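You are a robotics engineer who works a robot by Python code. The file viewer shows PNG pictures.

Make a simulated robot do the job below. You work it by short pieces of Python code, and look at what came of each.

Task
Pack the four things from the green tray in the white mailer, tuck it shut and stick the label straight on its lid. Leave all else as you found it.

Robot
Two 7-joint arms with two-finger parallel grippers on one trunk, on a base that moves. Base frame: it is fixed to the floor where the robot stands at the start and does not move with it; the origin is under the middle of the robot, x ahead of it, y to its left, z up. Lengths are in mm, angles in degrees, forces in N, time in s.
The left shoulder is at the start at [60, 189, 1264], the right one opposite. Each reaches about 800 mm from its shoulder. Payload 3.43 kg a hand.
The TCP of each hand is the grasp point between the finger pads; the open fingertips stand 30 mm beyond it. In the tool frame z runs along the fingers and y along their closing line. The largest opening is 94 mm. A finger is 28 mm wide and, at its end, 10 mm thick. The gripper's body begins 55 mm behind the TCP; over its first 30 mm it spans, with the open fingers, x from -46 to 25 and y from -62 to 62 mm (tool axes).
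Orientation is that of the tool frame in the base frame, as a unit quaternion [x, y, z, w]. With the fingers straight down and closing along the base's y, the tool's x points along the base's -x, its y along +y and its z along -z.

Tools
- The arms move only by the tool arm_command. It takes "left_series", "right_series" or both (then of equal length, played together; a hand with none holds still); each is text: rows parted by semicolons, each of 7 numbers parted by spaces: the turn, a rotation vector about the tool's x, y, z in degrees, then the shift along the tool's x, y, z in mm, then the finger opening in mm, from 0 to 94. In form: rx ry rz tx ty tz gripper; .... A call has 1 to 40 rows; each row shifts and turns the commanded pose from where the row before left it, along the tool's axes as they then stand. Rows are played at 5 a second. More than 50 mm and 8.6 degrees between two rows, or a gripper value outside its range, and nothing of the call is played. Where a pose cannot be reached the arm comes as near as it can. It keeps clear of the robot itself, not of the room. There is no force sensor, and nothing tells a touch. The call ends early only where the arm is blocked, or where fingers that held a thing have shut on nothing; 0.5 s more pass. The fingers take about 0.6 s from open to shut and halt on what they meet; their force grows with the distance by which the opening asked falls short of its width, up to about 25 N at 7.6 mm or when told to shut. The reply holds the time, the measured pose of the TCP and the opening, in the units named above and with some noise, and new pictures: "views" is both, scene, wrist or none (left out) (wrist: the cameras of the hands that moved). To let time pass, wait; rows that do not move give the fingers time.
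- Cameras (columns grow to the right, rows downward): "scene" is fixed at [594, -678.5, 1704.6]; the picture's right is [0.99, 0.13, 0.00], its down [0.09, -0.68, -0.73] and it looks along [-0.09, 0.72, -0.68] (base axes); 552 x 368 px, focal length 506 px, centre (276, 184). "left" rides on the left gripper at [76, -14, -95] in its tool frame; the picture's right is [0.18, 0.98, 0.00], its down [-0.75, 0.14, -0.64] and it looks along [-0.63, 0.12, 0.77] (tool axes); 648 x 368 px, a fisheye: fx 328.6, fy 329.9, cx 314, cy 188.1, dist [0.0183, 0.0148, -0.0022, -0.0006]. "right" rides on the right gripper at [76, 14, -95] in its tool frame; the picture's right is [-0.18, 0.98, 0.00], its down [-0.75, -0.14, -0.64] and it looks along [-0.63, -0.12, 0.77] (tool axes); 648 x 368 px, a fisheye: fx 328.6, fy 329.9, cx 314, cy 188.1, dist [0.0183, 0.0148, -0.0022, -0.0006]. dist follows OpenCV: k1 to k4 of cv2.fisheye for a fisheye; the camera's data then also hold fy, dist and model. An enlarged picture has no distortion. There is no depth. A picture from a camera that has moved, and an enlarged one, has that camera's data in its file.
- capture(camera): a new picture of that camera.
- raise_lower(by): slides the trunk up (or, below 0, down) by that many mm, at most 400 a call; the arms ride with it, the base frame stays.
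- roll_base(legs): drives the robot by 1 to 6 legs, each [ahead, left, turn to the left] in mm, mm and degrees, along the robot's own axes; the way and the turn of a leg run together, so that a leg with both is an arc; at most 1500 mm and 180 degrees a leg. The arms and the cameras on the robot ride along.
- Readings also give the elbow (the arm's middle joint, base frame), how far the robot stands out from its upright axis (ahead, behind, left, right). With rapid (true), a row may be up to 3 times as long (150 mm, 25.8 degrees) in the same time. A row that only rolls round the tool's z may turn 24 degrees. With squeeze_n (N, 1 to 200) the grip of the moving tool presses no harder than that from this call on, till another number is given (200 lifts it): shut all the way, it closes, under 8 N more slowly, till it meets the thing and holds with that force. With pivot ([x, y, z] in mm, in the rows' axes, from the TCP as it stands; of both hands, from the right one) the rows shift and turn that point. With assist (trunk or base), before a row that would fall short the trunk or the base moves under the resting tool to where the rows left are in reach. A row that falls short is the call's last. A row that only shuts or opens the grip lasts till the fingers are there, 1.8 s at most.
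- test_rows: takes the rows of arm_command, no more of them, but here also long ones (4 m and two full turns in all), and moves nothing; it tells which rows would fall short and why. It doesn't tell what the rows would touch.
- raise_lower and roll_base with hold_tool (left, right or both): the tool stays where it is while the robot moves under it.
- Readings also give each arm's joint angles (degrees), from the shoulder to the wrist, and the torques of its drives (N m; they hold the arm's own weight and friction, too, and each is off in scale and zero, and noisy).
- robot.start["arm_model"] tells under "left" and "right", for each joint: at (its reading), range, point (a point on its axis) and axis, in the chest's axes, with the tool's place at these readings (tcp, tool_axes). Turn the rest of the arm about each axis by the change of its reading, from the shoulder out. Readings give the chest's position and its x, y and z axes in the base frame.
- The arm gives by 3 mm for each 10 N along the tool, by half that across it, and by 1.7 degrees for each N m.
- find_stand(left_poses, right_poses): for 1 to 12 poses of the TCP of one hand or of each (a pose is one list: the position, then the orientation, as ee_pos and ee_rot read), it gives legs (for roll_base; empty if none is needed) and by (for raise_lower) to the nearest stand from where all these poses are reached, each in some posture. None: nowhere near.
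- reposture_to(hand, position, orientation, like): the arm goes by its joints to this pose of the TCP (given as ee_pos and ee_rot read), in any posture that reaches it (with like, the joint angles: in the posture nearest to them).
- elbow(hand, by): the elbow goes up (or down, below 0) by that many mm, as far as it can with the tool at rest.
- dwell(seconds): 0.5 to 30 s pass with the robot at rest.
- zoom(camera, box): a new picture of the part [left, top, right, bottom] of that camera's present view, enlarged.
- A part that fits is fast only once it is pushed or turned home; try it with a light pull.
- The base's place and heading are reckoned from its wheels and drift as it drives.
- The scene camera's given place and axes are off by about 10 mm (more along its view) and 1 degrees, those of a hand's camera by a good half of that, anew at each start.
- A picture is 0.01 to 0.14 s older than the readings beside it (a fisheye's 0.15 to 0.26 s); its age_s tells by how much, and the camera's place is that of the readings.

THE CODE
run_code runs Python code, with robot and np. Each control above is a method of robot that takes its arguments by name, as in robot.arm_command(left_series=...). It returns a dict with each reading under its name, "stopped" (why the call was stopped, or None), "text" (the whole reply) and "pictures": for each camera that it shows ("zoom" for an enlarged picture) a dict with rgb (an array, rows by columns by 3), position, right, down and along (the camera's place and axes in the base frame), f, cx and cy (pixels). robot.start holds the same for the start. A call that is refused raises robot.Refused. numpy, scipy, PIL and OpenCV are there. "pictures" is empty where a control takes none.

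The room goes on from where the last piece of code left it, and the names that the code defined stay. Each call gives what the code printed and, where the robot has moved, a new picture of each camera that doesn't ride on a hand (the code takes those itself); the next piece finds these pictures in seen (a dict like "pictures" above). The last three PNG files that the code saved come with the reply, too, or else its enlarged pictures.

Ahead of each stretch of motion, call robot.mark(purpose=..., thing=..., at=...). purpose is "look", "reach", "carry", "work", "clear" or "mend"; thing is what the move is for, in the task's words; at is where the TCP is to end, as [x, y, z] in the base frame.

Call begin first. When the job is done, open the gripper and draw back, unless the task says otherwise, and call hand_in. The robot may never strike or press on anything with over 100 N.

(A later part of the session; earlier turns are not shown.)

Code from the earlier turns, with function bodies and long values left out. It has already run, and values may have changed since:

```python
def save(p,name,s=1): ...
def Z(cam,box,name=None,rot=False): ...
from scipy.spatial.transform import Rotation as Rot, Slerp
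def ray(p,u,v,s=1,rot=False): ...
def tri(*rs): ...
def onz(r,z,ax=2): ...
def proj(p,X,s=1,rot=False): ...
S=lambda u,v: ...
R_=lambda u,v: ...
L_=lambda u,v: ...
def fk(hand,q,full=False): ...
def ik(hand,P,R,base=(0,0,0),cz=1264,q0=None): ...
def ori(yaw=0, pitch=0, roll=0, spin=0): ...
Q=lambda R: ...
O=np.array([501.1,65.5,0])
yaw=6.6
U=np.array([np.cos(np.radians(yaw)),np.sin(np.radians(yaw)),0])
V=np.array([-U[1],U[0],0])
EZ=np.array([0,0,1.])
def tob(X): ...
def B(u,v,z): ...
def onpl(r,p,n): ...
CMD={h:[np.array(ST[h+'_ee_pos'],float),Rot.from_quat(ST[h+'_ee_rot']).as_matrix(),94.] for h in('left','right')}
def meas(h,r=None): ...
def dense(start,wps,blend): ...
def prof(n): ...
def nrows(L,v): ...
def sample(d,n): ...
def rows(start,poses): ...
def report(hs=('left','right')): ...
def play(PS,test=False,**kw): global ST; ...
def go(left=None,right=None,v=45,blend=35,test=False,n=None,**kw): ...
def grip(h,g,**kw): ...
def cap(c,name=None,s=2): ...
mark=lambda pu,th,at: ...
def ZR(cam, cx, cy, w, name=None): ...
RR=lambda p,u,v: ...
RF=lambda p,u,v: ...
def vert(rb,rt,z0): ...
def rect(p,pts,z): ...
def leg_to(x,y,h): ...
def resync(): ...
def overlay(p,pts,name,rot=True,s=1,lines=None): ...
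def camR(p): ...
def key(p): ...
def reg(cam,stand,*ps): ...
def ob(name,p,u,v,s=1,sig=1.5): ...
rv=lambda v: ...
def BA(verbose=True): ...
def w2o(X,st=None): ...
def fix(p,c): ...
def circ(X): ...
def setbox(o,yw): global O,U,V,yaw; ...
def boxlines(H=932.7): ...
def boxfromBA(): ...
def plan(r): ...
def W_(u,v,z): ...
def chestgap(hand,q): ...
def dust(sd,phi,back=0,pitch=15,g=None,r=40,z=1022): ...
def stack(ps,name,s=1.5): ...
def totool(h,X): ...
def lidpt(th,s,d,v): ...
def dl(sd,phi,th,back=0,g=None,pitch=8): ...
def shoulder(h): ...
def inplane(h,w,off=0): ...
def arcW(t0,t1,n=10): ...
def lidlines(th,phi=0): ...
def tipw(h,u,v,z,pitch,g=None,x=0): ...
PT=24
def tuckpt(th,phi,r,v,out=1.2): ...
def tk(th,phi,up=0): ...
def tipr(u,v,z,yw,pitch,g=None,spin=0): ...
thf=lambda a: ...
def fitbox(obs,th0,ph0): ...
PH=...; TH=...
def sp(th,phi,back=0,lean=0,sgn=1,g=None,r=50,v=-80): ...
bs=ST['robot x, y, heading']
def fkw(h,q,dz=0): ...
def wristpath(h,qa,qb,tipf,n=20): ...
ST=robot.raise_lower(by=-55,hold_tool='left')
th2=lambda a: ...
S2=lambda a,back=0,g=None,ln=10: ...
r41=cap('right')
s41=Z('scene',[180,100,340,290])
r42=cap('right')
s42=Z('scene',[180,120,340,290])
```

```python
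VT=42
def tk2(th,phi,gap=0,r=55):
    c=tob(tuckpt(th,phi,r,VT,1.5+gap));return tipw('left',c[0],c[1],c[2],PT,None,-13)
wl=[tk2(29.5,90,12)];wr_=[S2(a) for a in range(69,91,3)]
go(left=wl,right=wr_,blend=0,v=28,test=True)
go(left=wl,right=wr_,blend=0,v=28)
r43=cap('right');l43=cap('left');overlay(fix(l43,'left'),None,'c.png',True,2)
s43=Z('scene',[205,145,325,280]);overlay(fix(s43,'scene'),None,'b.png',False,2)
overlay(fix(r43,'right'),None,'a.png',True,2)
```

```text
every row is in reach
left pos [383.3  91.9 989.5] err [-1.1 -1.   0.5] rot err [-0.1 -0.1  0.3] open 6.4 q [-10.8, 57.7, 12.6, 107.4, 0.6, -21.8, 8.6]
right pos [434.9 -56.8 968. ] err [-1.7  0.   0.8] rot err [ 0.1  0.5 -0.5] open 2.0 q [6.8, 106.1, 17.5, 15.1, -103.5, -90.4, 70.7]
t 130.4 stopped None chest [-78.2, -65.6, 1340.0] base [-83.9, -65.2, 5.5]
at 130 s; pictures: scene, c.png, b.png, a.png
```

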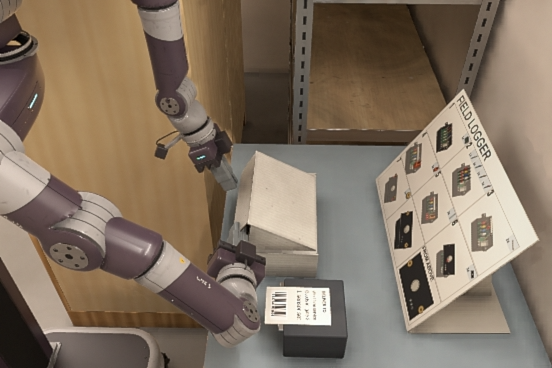

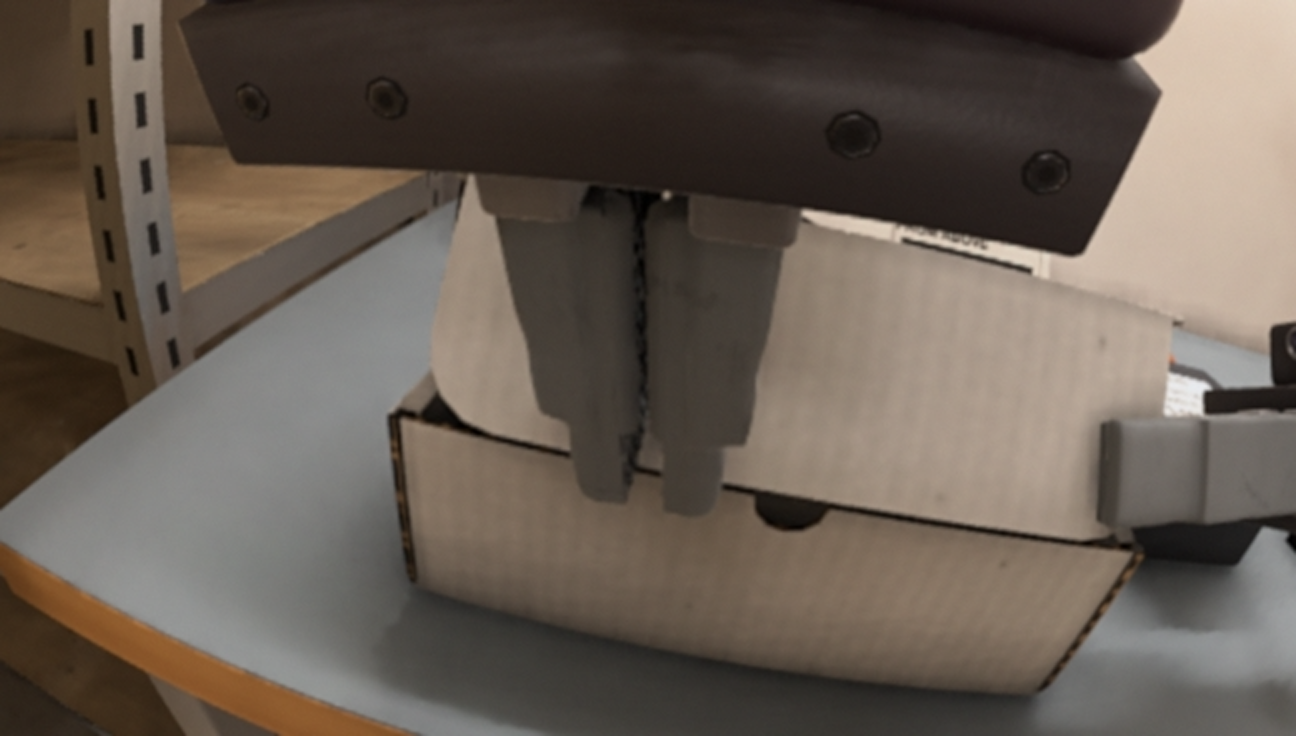

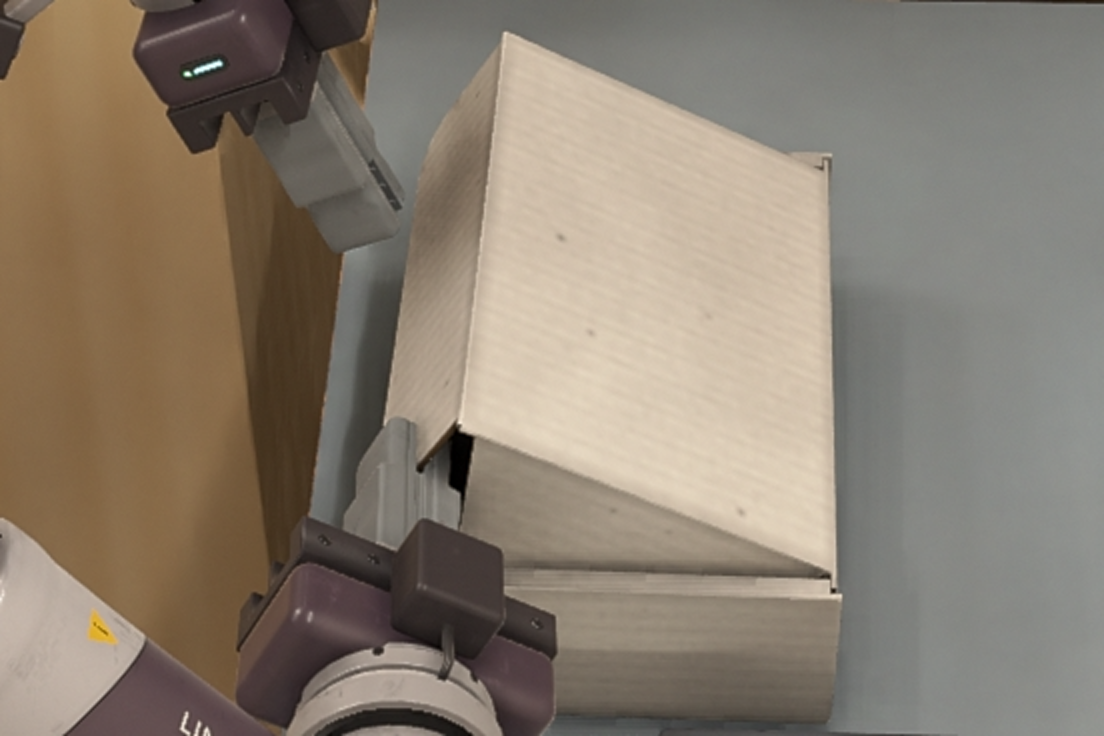

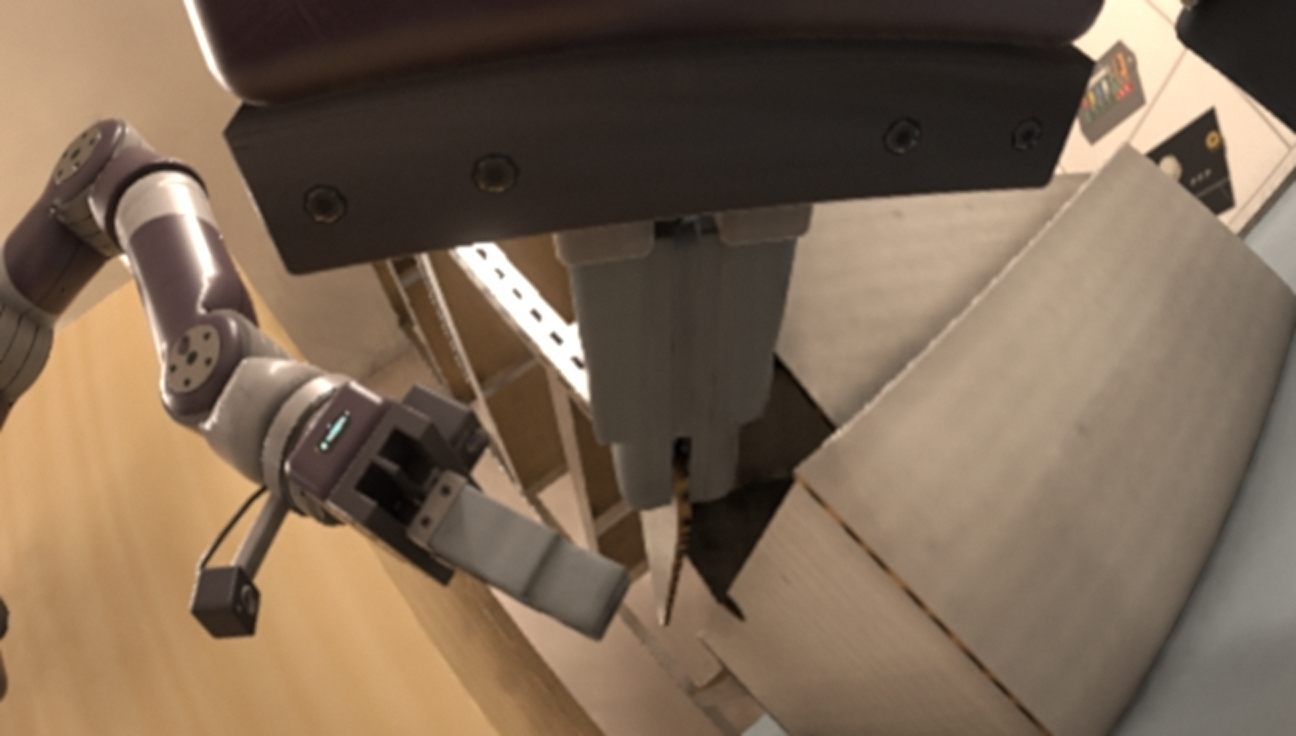

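```python
TH,PH2=fitbox([('FLT','left',l43,388,414),('FRT','left',l43,1144,553),('FLB','left',l43,409,583),('FRB','left',l43,1042,692),('edge','left',l43,540,447),('edge','left',l43,950,519),('CR','left',l43,1182,324),
('BRT','scene',s43,841,594),('BLT','scene',s43,831,154),('CL','scene',s43,504,33),('CR','scene',s43,459,427),('edge','scene',s43,401,300),('FRT','right',r43,795,470),('FLT','right',r43,697,635),('BRT','right',r43,1128,144),('edge','right',r43,677,570)],29.5,90)
w=tk2(TH,PH2,-0.3,54);print(tob(w[0]),tob(tuckpt(TH,PH2,66,0,0)))
go(left=[w],v=6)
r44=ZR('right',690,540,260,'a.png')
```

```text
[505.14, 61.33, 4.52, 27.0, 84.85] [1.3 0.9 1.6 2.  0.5 0.6 0.6 0.4 0.8 0.5 0.6 0.  2.6 2.4 1.4 0. ]
[-110.3   43.8  979.4] [-91.8  -0.  946.4]
left pos [390.9  93.8 980.2] err [-0.8 -2.5  0.8] rot err [0.1 0.2 0.2] open 6.2 q [-10.6, 59.8, 12.1, 104.8, 1.7, -20.7, 7.2]
t 131.3 stopped None chest [-78.1, -65.7, 1340.0] base [-83.9, -65.2, 5.5]
at 131 s; pictures: scene, a.png
```

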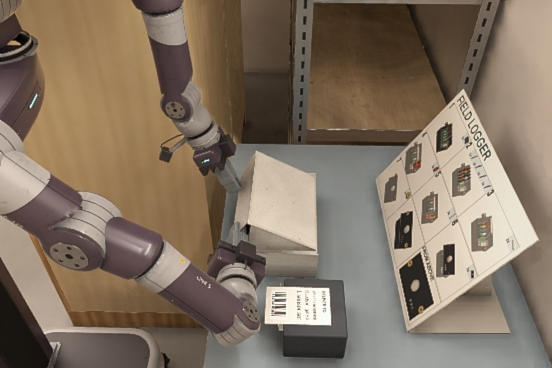

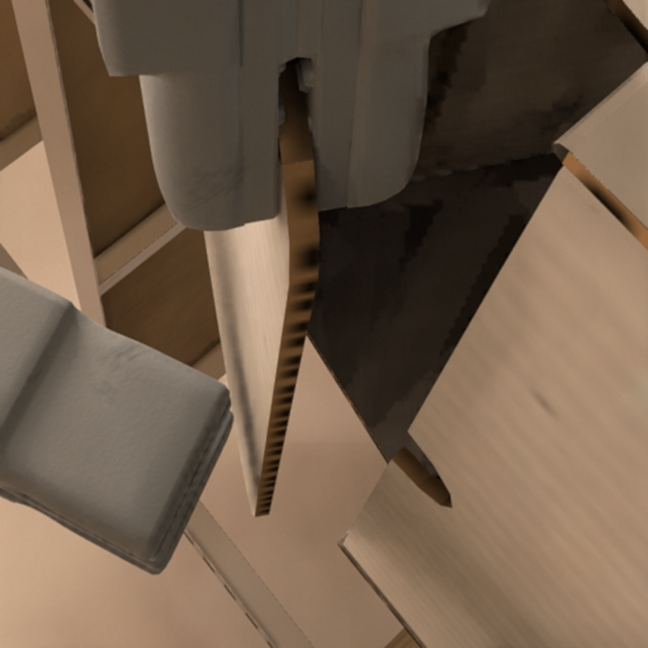

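```python
f=fix(r44,'right');p,R=meas('left');print(proj(f,[p+R@[-14,-12,30],p+R@[14,-12,30],tuckpt(TH,PH2,54,30),tuckpt(TH,PH2,66,30),tuckpt(TH,PH2,66,90)],1,True),f['f'])
nin=tuckpt(TH,PH2,54,0,0)-tuckpt(TH,PH2,54,0,1)
go(left=[(CMD['left'][0]+4*nin,None)],v=4)
r45=ZR('right',690,540,260,'a.png')
mark('clear','tuck flap of the white mailer',S2(90,34,None,17)[0])
st=[CMD['right'][0]-1.5*nin,CMD['right'][1],8]
play({'right':[st,st,st]})
r46=ZR('right',690,540,260,'c.png')
s46=Z('scene',[205,145,325,280]);overlay(fix(s46,'scene'),None,'b.png',False,2,boxlines()[:1]+lidlines(TH,PH2))
```

```text
[[246.5 386.2]
 [166.4 553.5]
 [255.  396.1]
 [265.5 472.7]
 [257.5 523.2]] 1478.5
left pos [393.1  94.5 979.6] err [-2.  -2.1  2.4] rot err [0.1 0.1 0.2] open 6.1 q [-10.4, 60.2, 12.0, 104.2, 1.5, -20.4, 7.2]
t 132.2 stopped None chest [-80.6, -65.4, 1339.7] base [-83.9, -65.2, 5.5]
right pos [434.4 -56.4 968.1] err [-0.9  0.5  0.1] rot err [-0.  -0.2 -0.2] open 8.4 q [6.8, 104.8, 19.0, 15.3, -103.6, -90.1, 69.6]
t 132.9 stopped None chest [-79.8, -64.6, 1340.7] base [-83.8, -65.2, 5.5]
at 133 s; pictures: scene, a.png, c.png, b.png
```

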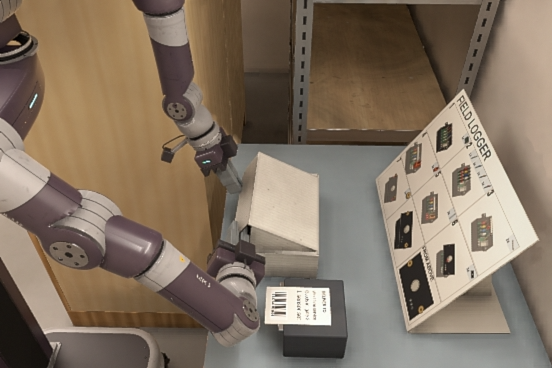

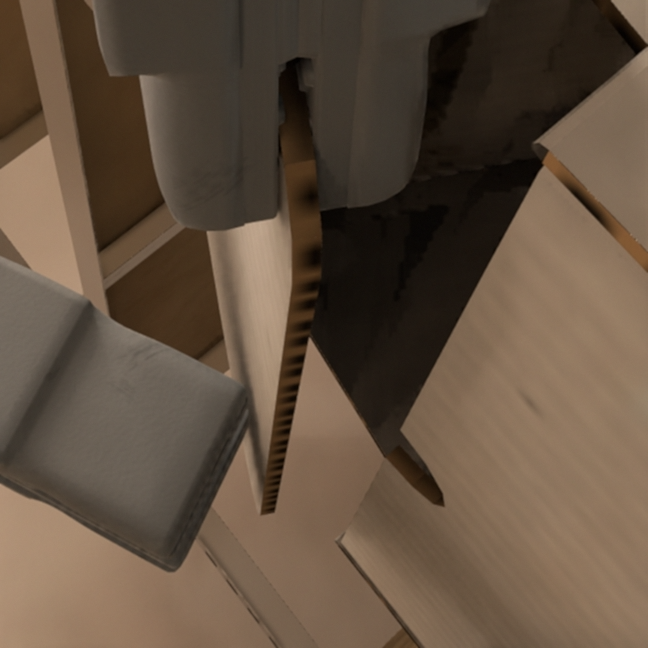

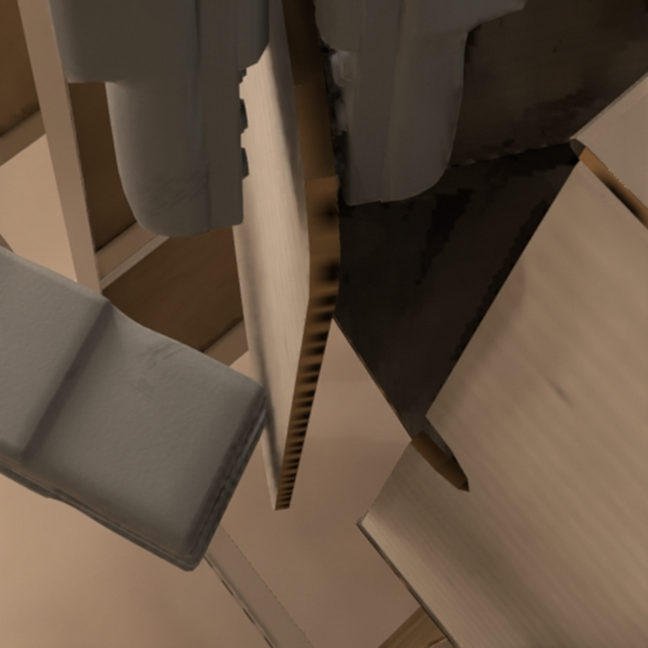

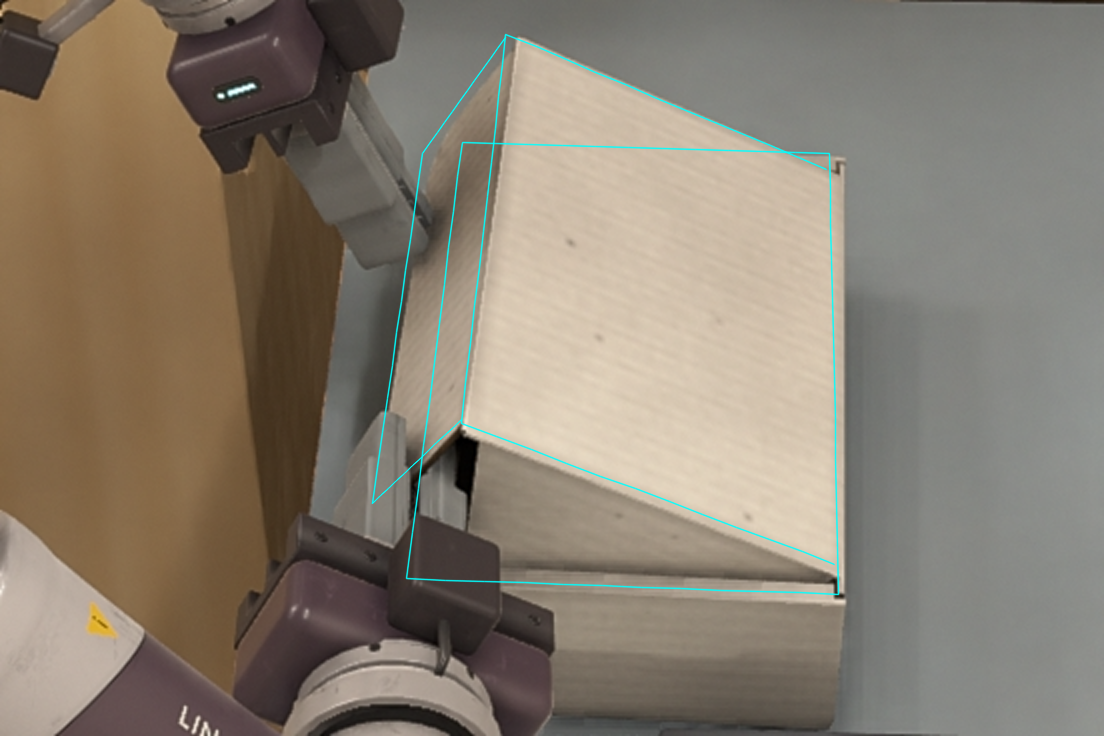

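```python
setbox(O+3*U,yaw-0.9);TH=26
def rpress(th,s,gap,v=-35):
    z=-EZ+0.6*V+0.3*U;z/=np.linalg.norm(z);y=-(U-(U@z)*z);y/=np.linalg.norm(y);R=np.c_[np.cross(y,z),y,z]
    n=lidpt(th,0,-1,0)-lidpt(th,0,0,0);cs=[np.array([a,b,27.5]) for a in(-11.5,11.5) for b in(-10.5,10.5)]
    c=min(cs,key=lambda c:(R@c)@n)
    return (lidpt(th,s,-(1.2+2.5+gap),v)-R@c,R,None)
p_,R_r,_=CMD['right']
w1=(p_-1.5*nin-34*R_r[:,2]+2*EZ,S2(90,34,None,16)[1],8);we=rpress(TH,85,10)
Rm=Slerp([0,1],Rot.from_matrix([w1[1],we[1]]))
tp=lambda u,v,z,t:(B(u,v,z)-30*Rm(t).as_matrix()[:,2],Rm(t).as_matrix())
wr=[(p_-1.5*nin-4*R_r[:,2],R_r,8),w1,tp(-62,-130,1005,0.4),tp(-25,-110,1022,0.75),we]
go(right=wr+[rpress(t,85,0) for t in(26,13,0)],test=True,blend=3,v=40)
mark('reach','lid of the white mailer',we[0])
d=dense([CMD['right'][0]-1.5*nin,R_r,8],wr[1:],16);play({'right':sample(d,nrows(d[0][-1],40))})
r47=cap('right');l47=cap('left');overlay(fix(l47,'left'),None,'c.png',True,2)
s47=Z('scene',[205,145,325,280]);overlay(fix(s47,'scene'),None,'b.png',False,2)
overlay(fix(r47,'right'),None,'a.png',True,2)
```

```text
every row is in reach
right pos [ 518.5   23.3 1015.1] err [-1.5  1.3  0. ] rot err [-0.2 -0.1 -0.3] open 8.0 q [-13.5, 61.1, 40.1, 34.0, -127.8, -31.2, 67.2]
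t 135.8 stopped None chest [-79.9, -65.0, 1342.7] base [-83.9, -65.2, 5.5]
at 136 s; pictures: scene, c.png, b.png, a.png
```

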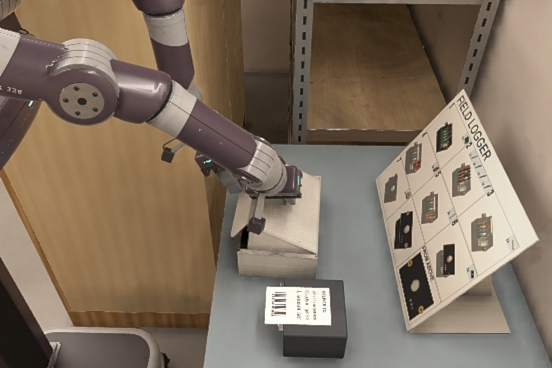

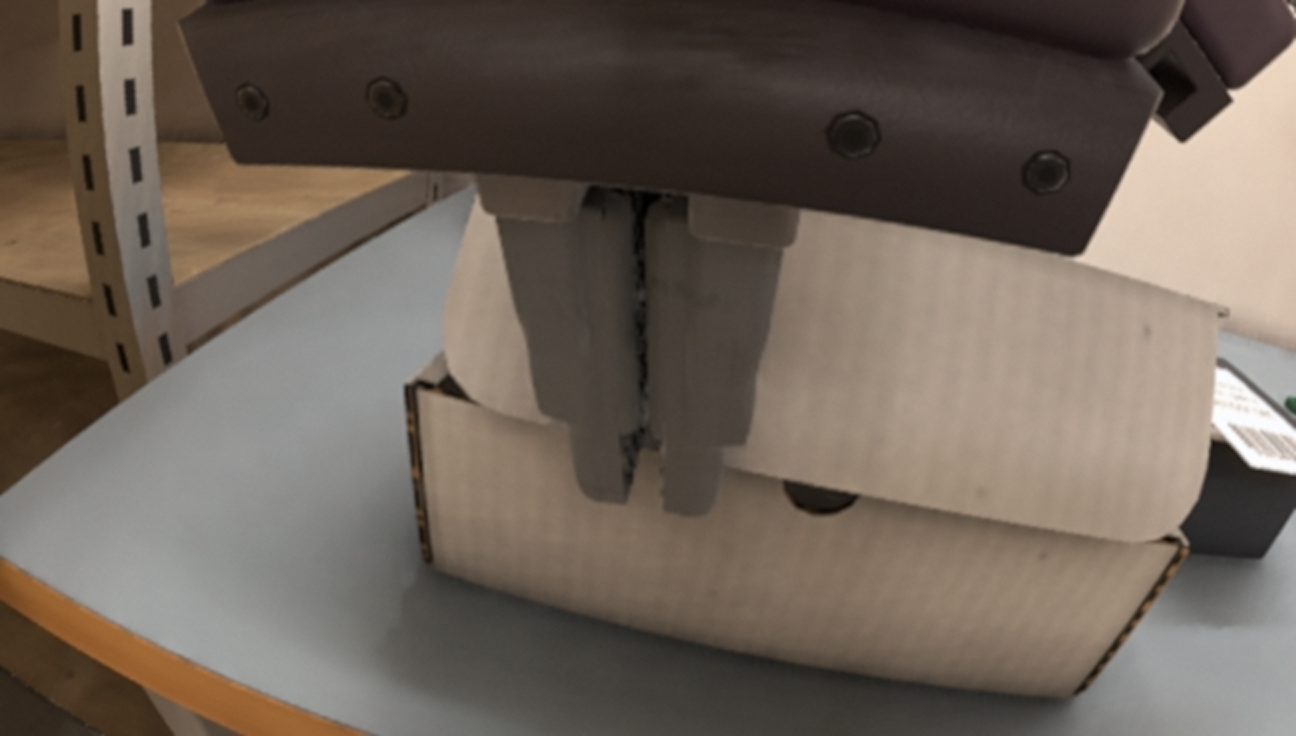

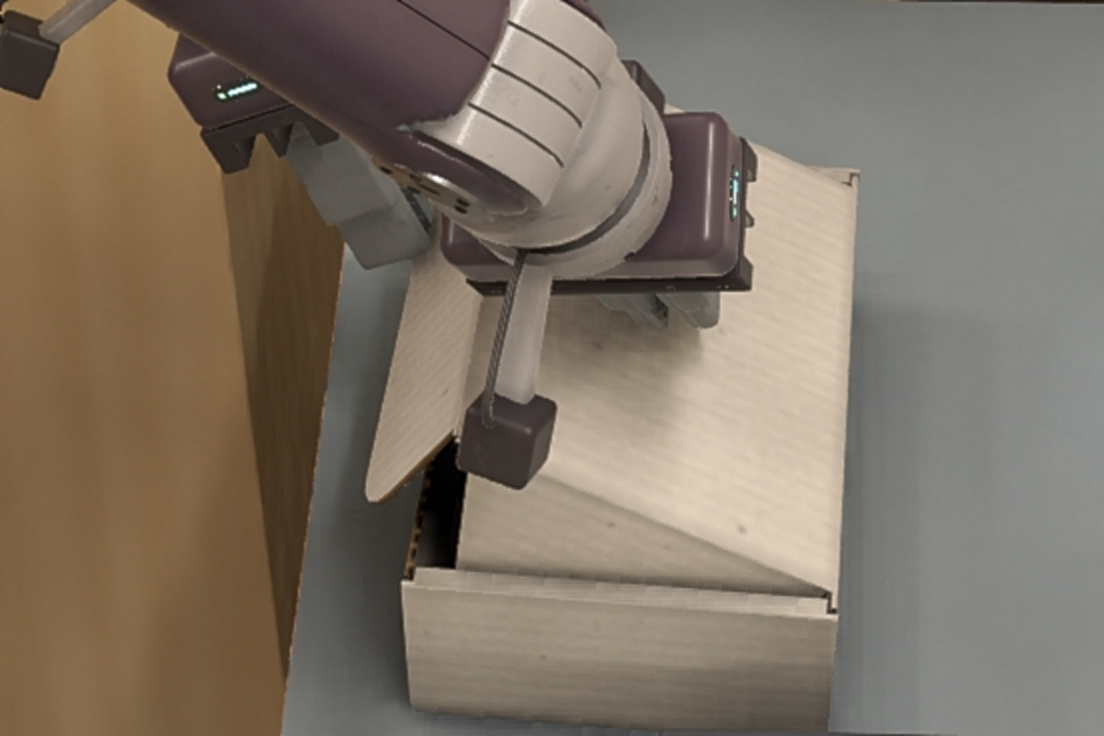

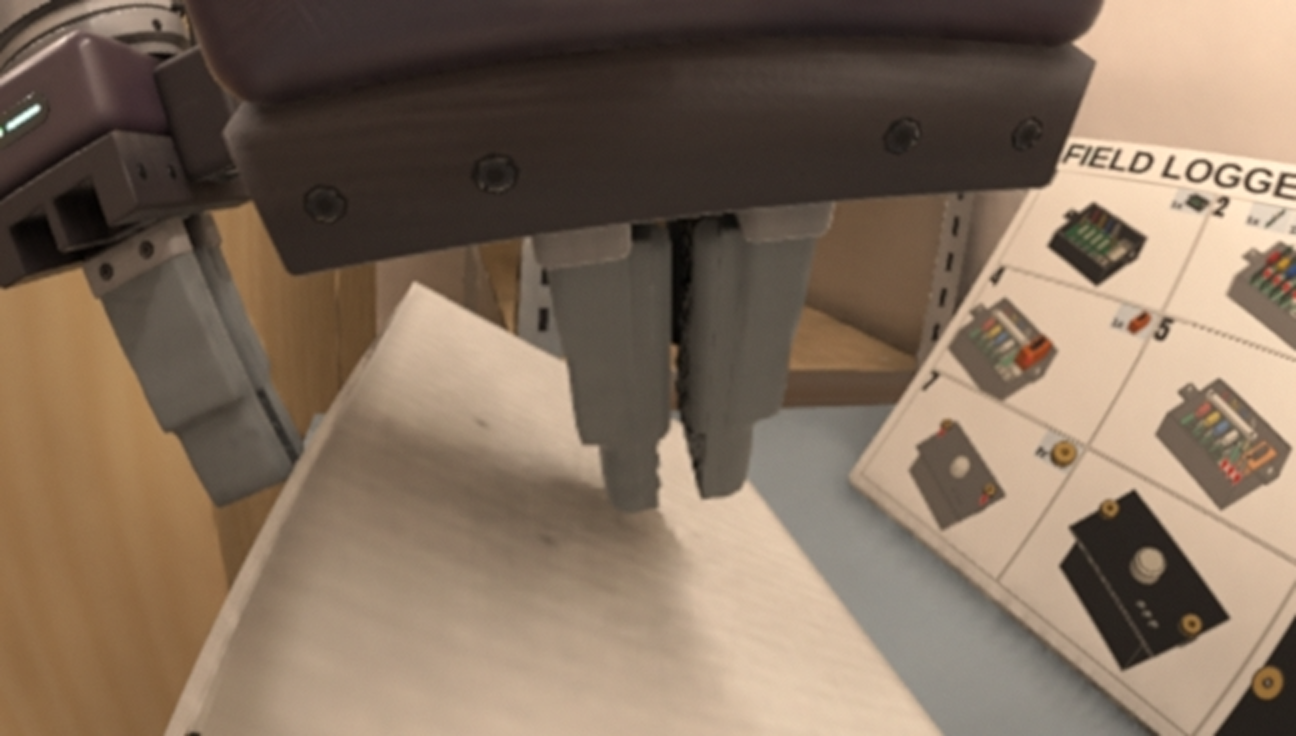

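```python
TH,PH2=fitbox([('FLT','left',l47,404,384),('FRT','left',l47,1190,546),('FLB','left',l47,424,562),('FRB','left',l47,1078,697),('edge','left',l47,540,422),('edge','left',l47,950,513),('CR','left',l47,1229,313),
('FRT','scene',s47,402,581),('BRT','scene',s47,837,614),('BLT','scene',s47,859,170),('CR','scene',s47,455,438),('edge','scene',s47,389,380),('CL','right',r47,415,283),('crease','right',r47,255,580)],26,82)
p,R=meas('left');c=tob(p+R@[-13,0,29]);cr_=tob(tuckpt(TH,PH2,0,0,0));print('left contact',c,'r',np.hypot(*(c-cr_)[[0,2]]),tob(tuckpt(TH,PH2,54,c[1])),'edge',tob(tuckpt(TH,PH2,66,0,0)))
for th_,ph_ in[(27,95),(27,103),(27,108),(27,111),(24,107),(20,104),(15,101)]: print(th_,ph_,tob(tuckpt(th_,ph_,66,0)),tob(tuckpt(th_,ph_,54,0)))
```

```text
[511.91, 55.6, 1.17, 25.76, 80.03] [0.8 1.2 1.6 1.5 0.  0.6 0.4 0.4 0.9 0.7 0.5 0.  0.8 1.4]
left contact [-92.7  41.4 956.6] r 55.046234832577184 [-90.6  41.4 956.2] edge [-96.6   0.  945.8]
27 95 [-82.5  -0.  941.5] [-78.    0.  952.7]
27 103 [-73.8   0.  938.5] [-70.9  -0.  950.2]
27 108 [-68.1   0.  937.3] [-66.3   0.  949.1]
27 111 [-64.7   0.  936.8] [-63.5  -0.  948.7]
24 107 [-69.2   0.  929.9] [-67.8  -0.  941.8]
20 104 [-72.    0.  920.1] [-70.7   0.  932. ]
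15 101 [-73.6   0.  907.4] [-72.8   0.  919.4]
at 136 s; pictures: none, as the robot has not moved
```

```python
def lpath(pts,th0,ph0,r=55.5):
    p0=CMD['left'][0];return [(p0+tuckpt(t,a,r,41)-tuckpt(th0,ph0,r,41),None) for t,a in pts]
mark('work','tuck flap of the white mailer',lpath([(27,108)],TH,PH2)[0][0])
go(right=[rpress(26.6,85,0,-20)],left=lpath([(26.5,84)],TH,PH2),v=8)
go(left=lpath([(27,90),(27,97)],26.5,84),v=5,blend=0)
r48=cap('right');l48=cap('left');LN=boxlines()[:1]+lidlines(27,97)
overlay(fix(l48,'left'),None,'c.png',True,2,LN)
s48=Z('scene',[205,145,325,280]);overlay(fix(s48,'scene'),None,'b.png',False,2,LN)
overlay(fix(r48,'right'),None,'a.png',True,2,LN)
```

```text
left pos [396.6  94.2 976.7] err [-1.9 -2.4 -0.5] rot err [0.1 0.2 0.2] open 6.1 q [-10.3, 60.4, 13.6, 101.6, 1.5, -19.5, 7.1]
right pos [ 516.8   31.  1009.1] err [-1.   0.5  2.2] rot err [-0.2  0.1  0.1] open 7.5 q [-14.7, 62.2, 39.8, 34.0, -126.9, -28.9, 69.1]
t 136.6 stopped None chest [-80.3, -65.4, 1342.7] base [-83.9, -65.2, 5.5]
left pos [407.9  95.1 972. ] err [-1.9 -1.8 -0.7] rot err [0.3 0.2 0.4] open 6.1 q [-10.2, 62.0, 12.6, 98.9, 1.5, -17.4, 6.9]
t 137.7 stopped None chest [-80.1, -65.3, 1342.7] base [-83.9, -65.2, 5.5]
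at 138 s; pictures: scene, c.png, b.png, a.png
```

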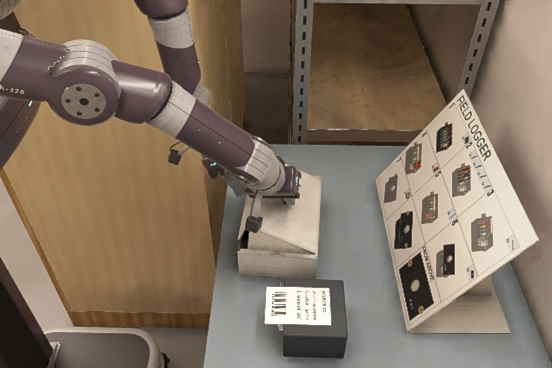

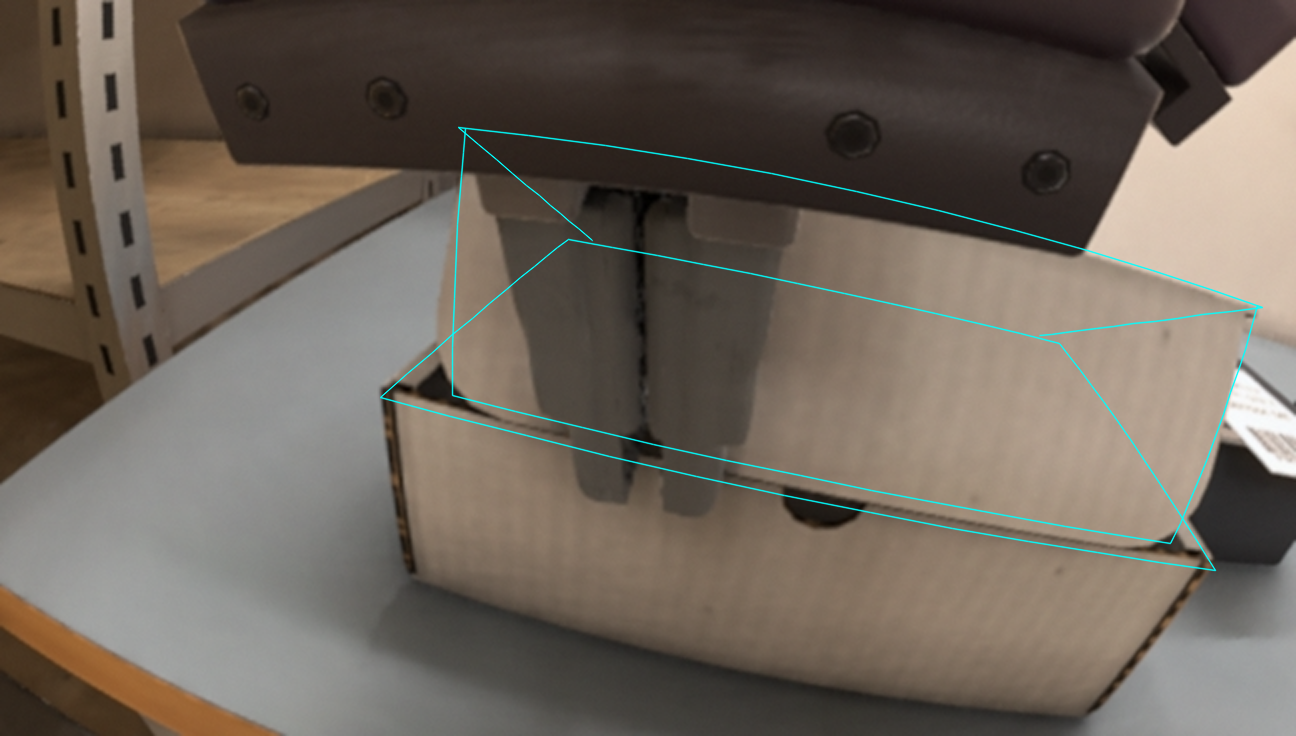

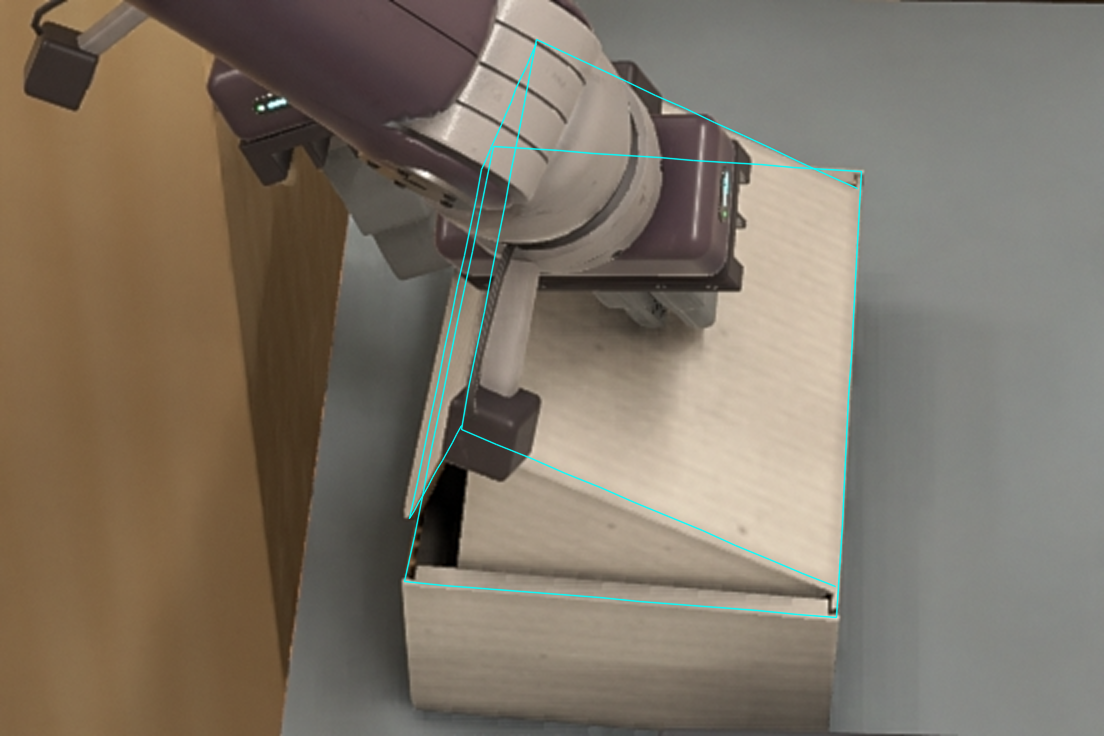

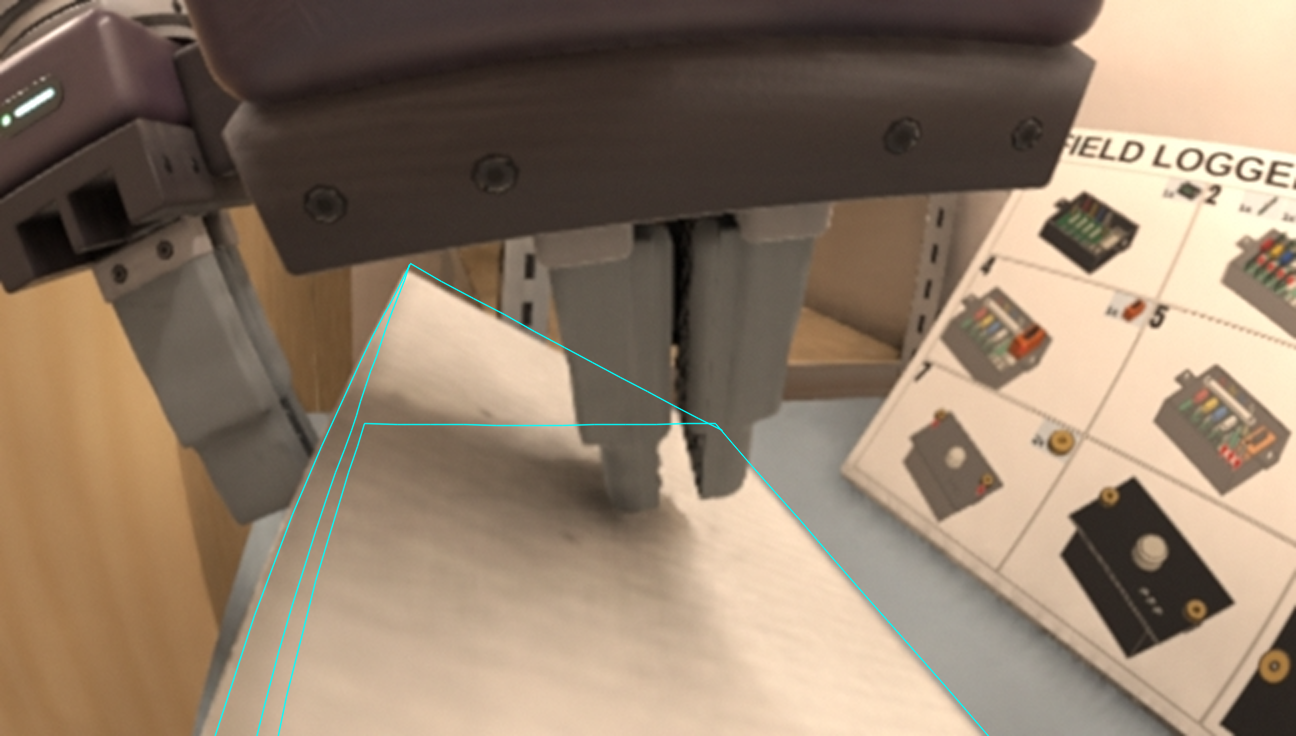

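```python
go(left=lpath([(27.3,103),(27.3,110)],27,97),v=5,blend=0)
l49=ZR('left',850,470,700,'c.png');overlay(l49,None,'c.png',s=2)
s49=Z('scene',[222,195,282,265]);overlay(fix(s49,'scene'),None,'b.png',False,2)
```

```text
left pos [421.3  96.5 970. ] err [-0.7 -0.6 -0.3] rot err [0.2 0.2 0.2] open 6.1 q [-9.9, 63.6, 11.6, 96.1, 1.1, -15.2, 7.0]
t 138.8 stopped None chest [-80.1, -65.1, 1342.7] base [-83.9, -65.2, 5.5]
at 139 s; pictures: scene, c.png, b.png
```

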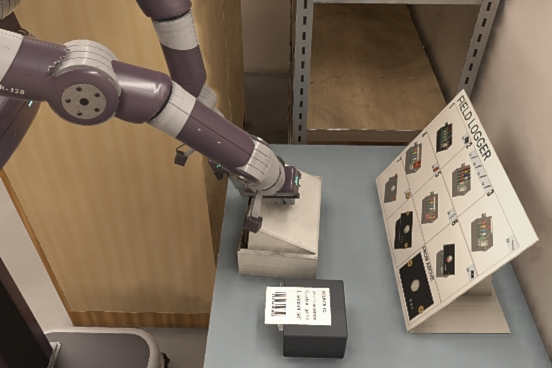

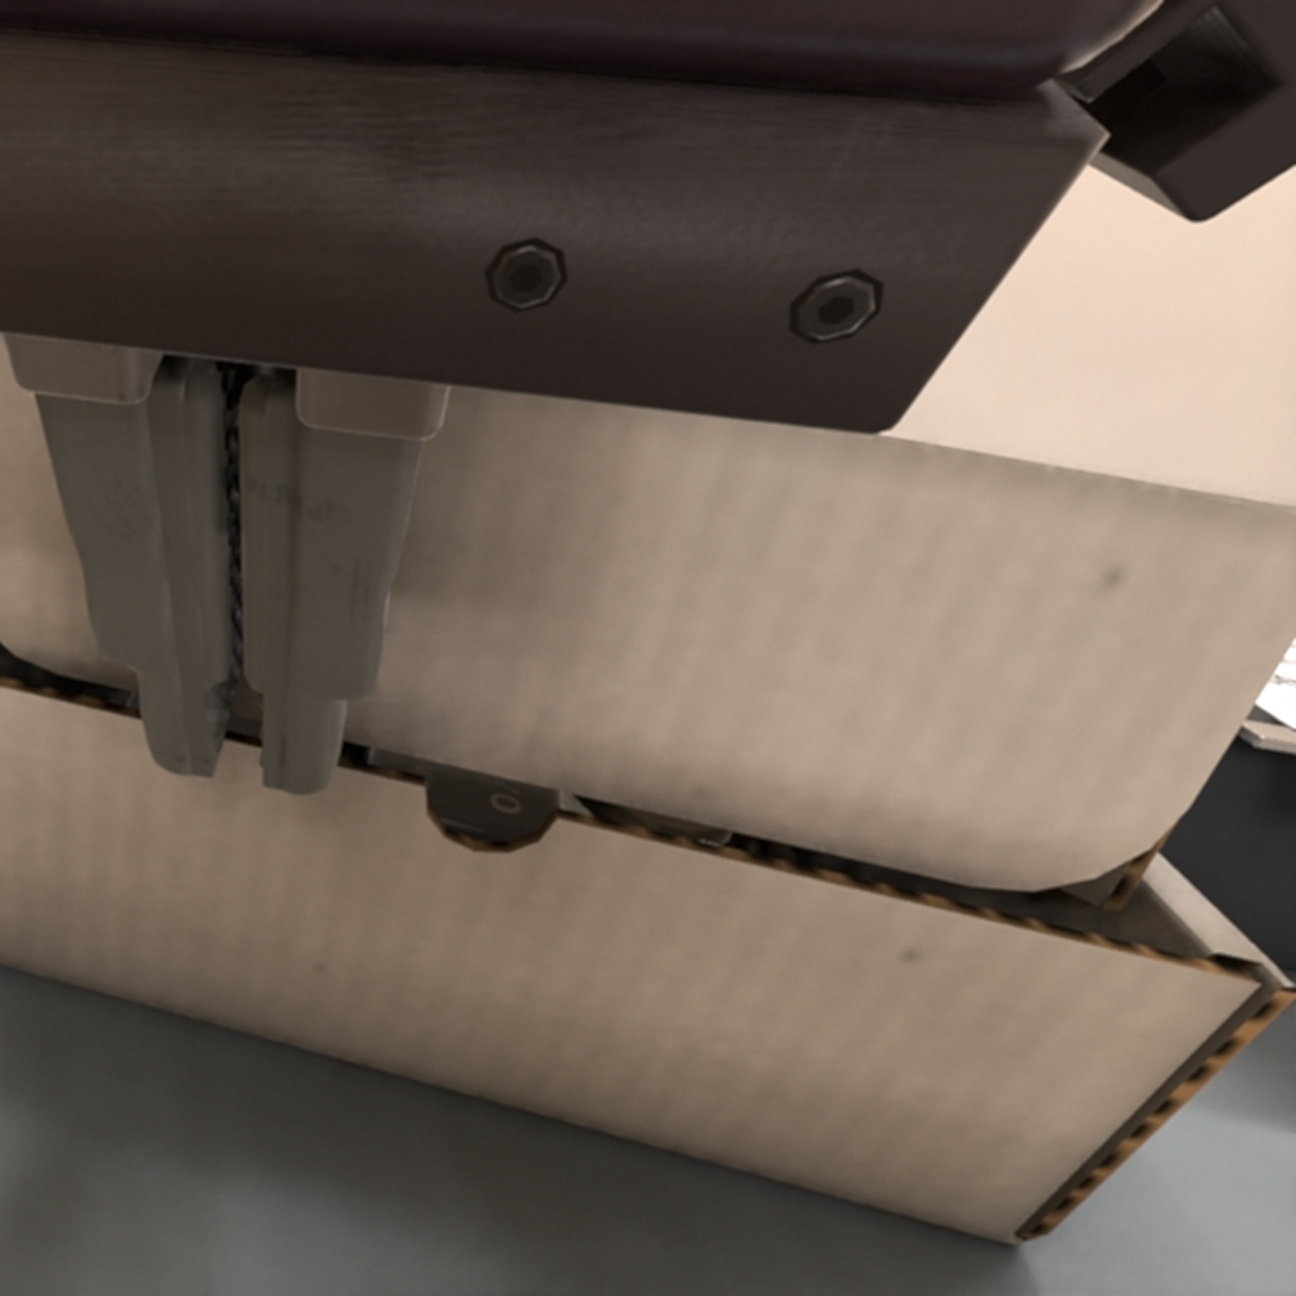

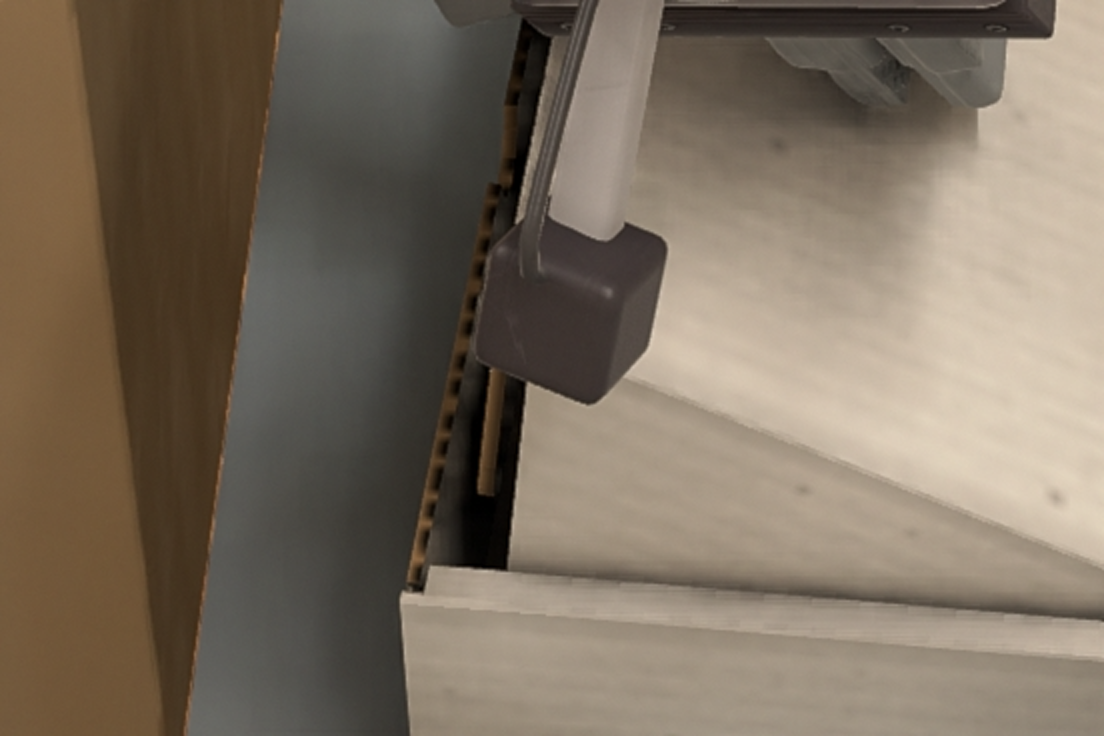

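```python
from scipy.spatial import cKDTree
def cloud():
    out=[]
    for lo,hi in[((-25,-54,-125),(25,54,-53)),((-46,-24,-115),(-25,24,-72)),((-42,-42,-240),(42,42,-125)),((-14,-20,-55),(14,20,30)),((58,-32,-122),(102,32,-82))]:
        out.append(np.stack(np.meshgrid(*[np.linspace(a,b,int((b-a)/7)+2) for a,b in zip(lo,hi)]),-1).reshape(-1,3))
    return np.concatenate(out)
CL=cloud()
def handgap(a,b): return cKDTree(a[0]+CL@a[1].T).query(b[0]+CL@b[1].T)[0].min()
lw=(CMD['left'][0]-3.5*U-4*EZ,CMD['left'][1])
print(handgap(CMD['left'],CMD['right']),handgap(lw,rpress(18,85,0,-20)))
assert handgap(lw,rpress(18,85,0,-20))>6
mark('work','lid of the white mailer',rpress(0,85,0,-20)[0])
go(right=[rpress(t,85,0,-20) for t in(24,21,18)],left=[lw],v=4,blend=0)
l50=ZR('left',850,470,700,'c.png');overlay(l50,None,'c.png',s=2)
s50=Z('scene',[222,195,282,265]);overlay(fix(s50,'scene'),None,'b.png',False,2);r50=cap('right','a.png')
```

```text
35.71978020016071 31.452832610035394
left pos [417.4  96.7 965.7] err [-1.1 -0.3 -0.6] rot err [0.2 0.2 0.2] open 6.1 q [-10.0, 63.5, 12.0, 96.6, 1.2, -15.9, 7.0]
right pos [511.   30.6 997. ] err [-1.4  0.2  1.7] rot err [-0.   0.1  0.2] open 7.6 q [-14.9, 62.4, 42.2, 31.9, -126.0, -28.6, 68.1]
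t 140.1 stopped None chest [-80.6, -65.1, 1341.8] base [-83.9, -65.2, 5.5]
at 140 s; pictures: scene, c.png, b.png, a.png
```

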